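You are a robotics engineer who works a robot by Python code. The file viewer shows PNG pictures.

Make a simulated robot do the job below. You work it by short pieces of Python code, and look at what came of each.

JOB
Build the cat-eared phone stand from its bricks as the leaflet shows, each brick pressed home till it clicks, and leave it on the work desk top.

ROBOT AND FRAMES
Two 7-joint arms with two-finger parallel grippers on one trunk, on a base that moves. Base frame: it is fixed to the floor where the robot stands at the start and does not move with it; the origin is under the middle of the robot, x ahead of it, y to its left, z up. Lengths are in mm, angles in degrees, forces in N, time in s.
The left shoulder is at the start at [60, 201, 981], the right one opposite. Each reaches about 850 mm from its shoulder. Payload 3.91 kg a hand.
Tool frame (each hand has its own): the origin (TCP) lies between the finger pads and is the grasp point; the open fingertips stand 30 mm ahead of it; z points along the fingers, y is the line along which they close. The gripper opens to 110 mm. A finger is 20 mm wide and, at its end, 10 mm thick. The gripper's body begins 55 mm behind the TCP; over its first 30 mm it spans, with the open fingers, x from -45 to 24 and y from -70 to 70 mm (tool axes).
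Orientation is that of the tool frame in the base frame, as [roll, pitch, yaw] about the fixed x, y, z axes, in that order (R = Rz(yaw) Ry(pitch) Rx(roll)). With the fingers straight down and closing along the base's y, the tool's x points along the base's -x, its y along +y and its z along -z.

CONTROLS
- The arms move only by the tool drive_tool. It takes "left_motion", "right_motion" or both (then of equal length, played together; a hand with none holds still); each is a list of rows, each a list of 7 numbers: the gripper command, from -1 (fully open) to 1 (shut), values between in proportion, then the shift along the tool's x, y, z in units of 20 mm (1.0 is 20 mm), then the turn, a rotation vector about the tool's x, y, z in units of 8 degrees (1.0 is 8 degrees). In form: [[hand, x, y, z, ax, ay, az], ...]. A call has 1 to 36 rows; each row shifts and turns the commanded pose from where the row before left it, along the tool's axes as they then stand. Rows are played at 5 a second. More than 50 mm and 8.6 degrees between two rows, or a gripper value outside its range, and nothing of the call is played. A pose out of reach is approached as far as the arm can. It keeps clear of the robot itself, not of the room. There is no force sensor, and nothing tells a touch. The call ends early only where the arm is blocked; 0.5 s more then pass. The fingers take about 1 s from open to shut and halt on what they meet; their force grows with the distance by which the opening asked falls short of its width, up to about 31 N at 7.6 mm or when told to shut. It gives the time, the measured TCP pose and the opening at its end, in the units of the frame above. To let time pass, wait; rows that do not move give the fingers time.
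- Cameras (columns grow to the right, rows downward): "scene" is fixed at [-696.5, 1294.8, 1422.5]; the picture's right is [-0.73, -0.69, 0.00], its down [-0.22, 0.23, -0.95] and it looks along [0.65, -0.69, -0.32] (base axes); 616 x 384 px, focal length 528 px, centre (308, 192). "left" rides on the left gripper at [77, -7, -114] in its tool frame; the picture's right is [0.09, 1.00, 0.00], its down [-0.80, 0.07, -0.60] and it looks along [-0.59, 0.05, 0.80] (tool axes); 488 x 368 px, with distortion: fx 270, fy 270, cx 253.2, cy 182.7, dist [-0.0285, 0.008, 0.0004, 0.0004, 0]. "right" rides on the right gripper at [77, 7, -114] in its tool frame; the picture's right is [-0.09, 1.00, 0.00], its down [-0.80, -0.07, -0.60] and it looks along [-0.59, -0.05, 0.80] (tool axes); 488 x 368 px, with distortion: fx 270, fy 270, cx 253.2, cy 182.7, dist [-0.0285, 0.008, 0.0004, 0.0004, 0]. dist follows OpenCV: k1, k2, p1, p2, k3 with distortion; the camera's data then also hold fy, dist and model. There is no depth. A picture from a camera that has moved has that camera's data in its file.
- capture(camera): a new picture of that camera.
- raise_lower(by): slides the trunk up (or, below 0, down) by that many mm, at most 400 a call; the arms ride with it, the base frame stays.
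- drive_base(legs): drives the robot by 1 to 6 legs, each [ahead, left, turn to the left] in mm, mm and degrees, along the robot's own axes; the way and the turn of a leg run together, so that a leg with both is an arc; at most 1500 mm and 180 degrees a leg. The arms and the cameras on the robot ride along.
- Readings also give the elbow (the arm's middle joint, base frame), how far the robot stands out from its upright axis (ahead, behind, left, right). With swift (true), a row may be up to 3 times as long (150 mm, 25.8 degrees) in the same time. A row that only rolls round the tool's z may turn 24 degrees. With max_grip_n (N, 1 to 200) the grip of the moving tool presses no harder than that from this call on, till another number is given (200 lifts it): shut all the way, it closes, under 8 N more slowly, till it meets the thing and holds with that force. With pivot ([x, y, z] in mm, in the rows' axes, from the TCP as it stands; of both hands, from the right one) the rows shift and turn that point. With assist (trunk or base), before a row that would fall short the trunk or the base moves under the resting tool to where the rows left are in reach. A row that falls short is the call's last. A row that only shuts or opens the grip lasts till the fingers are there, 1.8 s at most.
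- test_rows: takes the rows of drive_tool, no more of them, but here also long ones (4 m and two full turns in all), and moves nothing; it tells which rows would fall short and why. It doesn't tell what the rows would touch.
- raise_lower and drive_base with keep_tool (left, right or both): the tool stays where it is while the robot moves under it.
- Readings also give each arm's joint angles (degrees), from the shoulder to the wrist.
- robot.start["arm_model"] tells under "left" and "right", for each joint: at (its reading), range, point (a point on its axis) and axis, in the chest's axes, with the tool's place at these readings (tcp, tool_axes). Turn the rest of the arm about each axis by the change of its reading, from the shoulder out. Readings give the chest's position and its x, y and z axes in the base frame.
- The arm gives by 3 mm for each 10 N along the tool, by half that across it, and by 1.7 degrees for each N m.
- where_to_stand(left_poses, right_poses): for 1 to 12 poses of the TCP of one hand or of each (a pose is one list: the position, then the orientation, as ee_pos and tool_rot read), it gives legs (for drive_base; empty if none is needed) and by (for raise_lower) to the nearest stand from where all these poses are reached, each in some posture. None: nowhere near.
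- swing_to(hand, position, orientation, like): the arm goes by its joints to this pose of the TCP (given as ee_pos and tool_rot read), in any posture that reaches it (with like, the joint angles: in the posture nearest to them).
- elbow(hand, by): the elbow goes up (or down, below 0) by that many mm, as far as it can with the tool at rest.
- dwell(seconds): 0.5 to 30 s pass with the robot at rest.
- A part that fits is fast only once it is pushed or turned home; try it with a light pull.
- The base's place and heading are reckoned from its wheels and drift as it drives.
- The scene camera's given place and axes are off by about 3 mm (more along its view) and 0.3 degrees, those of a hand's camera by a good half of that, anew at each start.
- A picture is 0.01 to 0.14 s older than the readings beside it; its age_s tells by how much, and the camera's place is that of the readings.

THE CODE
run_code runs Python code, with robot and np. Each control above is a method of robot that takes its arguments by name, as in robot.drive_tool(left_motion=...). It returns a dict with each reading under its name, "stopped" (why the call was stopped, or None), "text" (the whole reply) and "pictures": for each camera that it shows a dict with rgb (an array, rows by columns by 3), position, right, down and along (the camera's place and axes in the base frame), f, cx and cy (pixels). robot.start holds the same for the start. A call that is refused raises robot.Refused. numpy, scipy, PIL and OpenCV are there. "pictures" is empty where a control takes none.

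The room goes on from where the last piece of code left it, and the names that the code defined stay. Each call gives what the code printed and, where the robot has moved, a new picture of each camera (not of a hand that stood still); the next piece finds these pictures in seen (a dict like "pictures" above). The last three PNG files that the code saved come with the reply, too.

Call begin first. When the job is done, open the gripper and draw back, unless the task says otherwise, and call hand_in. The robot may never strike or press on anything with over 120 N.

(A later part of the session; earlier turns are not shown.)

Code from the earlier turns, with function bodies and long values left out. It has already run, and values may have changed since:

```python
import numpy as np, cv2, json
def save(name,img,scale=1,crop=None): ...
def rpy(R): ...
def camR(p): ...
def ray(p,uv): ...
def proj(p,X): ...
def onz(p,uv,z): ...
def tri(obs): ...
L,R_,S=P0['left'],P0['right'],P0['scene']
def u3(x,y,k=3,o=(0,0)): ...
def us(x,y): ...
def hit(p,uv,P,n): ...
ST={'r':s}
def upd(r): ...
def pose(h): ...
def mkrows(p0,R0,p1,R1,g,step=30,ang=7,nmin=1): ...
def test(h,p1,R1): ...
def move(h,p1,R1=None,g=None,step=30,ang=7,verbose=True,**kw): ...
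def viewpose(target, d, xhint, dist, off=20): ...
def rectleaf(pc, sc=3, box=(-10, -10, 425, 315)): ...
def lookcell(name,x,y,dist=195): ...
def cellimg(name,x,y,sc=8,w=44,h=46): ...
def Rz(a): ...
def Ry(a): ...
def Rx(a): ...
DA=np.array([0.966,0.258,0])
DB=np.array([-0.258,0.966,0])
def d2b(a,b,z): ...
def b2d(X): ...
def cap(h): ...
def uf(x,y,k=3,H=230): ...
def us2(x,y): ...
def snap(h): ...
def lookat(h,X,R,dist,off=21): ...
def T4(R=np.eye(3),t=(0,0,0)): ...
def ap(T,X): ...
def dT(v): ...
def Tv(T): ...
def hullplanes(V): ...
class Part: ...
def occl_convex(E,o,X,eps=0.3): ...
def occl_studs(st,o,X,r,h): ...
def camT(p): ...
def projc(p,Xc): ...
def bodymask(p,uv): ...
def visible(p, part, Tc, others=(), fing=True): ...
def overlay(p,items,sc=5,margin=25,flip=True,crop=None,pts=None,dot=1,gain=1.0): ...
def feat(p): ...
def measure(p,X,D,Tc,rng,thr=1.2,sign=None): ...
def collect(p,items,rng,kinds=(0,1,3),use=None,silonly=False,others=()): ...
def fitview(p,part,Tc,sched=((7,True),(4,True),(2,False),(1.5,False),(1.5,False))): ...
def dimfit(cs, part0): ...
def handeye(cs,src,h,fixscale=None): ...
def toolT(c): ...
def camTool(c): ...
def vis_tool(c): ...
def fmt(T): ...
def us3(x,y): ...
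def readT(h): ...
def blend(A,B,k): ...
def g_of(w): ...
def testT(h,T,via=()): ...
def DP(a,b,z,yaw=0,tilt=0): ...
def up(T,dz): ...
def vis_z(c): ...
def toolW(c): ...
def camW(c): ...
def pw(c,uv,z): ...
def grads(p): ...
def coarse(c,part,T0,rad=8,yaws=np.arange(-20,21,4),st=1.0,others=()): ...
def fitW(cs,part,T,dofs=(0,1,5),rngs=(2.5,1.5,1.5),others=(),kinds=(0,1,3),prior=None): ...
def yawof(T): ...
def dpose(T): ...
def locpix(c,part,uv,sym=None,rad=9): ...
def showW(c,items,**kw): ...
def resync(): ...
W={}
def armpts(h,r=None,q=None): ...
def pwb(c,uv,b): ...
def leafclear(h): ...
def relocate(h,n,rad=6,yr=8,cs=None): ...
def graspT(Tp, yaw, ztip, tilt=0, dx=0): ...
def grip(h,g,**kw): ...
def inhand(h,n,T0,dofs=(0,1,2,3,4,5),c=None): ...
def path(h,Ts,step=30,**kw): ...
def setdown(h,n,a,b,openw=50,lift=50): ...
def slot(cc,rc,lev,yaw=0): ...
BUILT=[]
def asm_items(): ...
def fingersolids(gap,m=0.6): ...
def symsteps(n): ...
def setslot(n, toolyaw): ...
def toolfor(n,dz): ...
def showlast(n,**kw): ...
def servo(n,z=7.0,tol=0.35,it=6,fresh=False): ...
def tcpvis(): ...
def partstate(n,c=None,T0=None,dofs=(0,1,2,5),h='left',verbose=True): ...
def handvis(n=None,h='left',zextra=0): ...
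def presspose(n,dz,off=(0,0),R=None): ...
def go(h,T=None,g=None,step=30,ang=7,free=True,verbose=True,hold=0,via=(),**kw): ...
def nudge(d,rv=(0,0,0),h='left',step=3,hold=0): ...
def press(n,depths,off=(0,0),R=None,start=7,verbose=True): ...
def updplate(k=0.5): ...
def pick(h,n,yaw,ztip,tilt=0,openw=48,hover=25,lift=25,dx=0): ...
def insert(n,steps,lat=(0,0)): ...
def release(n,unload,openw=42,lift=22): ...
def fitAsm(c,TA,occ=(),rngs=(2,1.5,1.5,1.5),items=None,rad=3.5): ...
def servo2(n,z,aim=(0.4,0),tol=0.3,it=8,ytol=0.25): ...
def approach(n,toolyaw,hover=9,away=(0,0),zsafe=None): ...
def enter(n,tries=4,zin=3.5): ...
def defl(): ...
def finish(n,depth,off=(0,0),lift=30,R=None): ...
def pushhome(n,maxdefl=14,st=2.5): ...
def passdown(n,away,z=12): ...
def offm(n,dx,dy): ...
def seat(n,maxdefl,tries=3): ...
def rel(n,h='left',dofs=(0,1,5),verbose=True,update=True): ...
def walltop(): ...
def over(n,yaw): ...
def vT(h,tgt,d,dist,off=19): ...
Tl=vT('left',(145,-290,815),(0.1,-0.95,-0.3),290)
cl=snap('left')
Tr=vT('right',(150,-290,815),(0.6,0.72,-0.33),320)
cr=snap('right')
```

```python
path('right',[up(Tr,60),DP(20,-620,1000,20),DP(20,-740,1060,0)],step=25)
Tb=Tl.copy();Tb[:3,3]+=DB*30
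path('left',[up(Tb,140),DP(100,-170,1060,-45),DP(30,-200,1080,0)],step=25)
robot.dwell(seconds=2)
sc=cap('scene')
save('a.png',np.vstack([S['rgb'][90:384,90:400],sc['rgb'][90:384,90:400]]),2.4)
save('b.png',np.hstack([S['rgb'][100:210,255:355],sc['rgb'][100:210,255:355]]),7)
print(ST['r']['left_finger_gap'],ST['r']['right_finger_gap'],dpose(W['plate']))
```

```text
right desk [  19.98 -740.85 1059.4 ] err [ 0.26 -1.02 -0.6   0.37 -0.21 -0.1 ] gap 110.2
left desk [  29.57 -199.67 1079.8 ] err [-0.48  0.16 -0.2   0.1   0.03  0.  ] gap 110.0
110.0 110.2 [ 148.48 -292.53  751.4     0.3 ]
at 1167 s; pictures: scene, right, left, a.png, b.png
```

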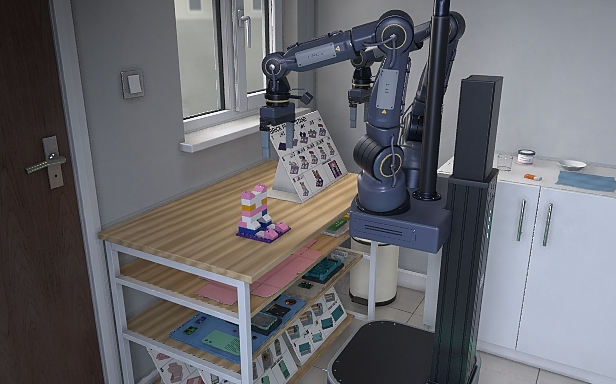

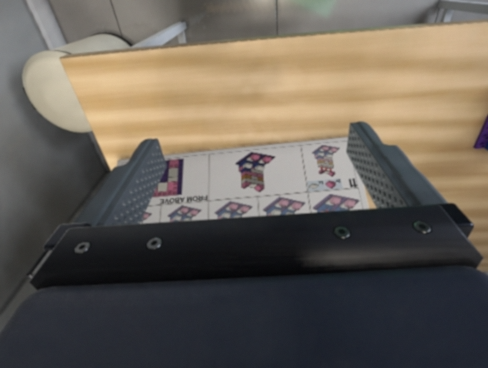

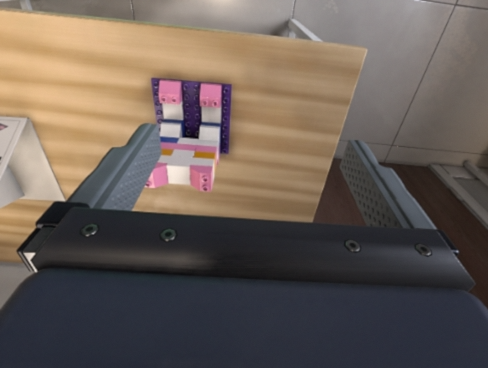

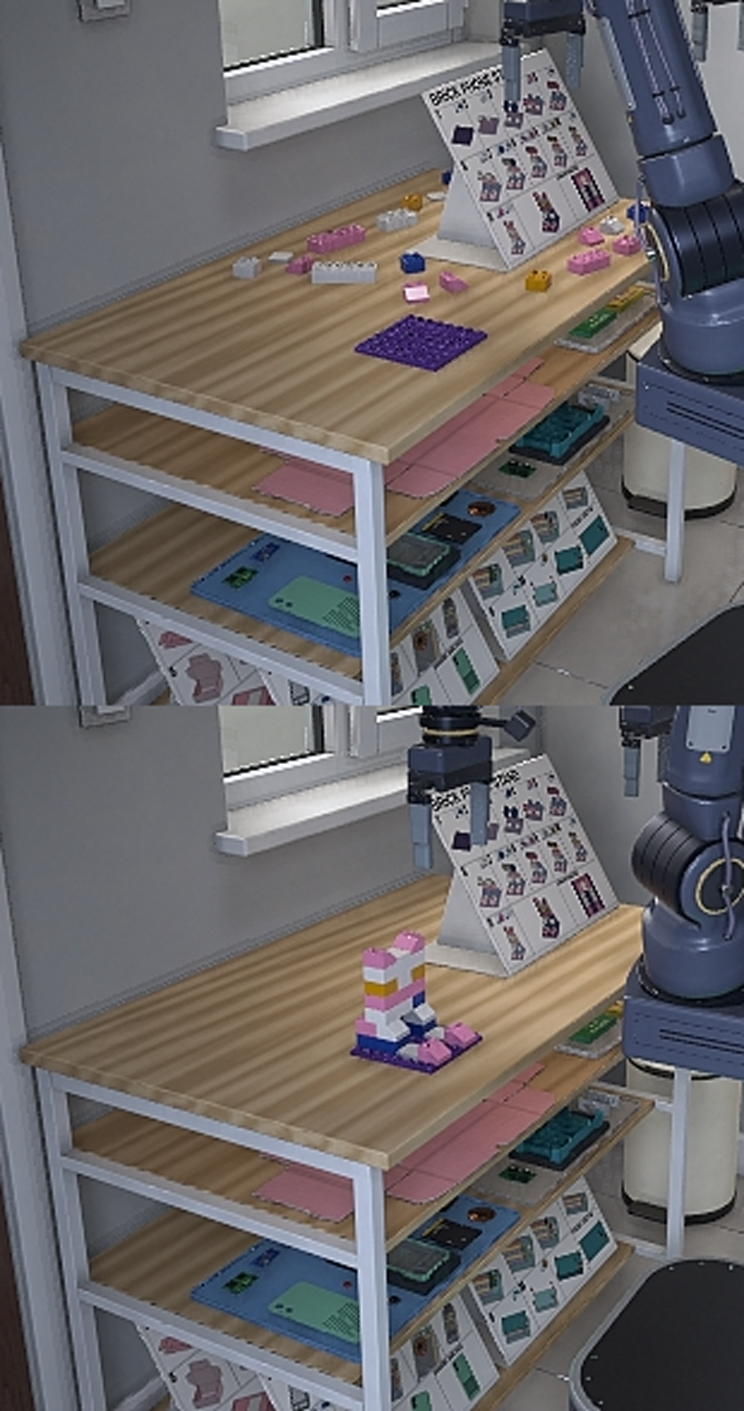

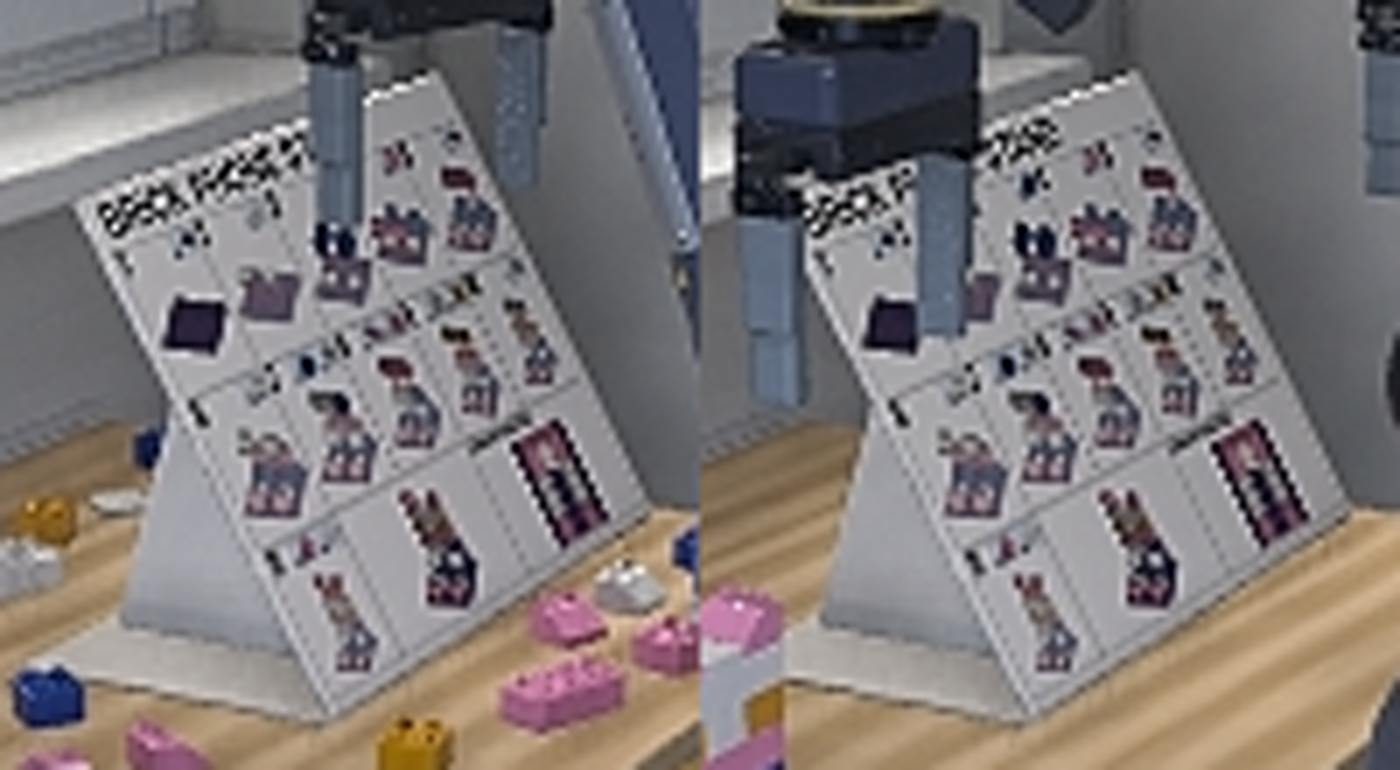

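Request:
hand_in()

```text
Handed in.
```

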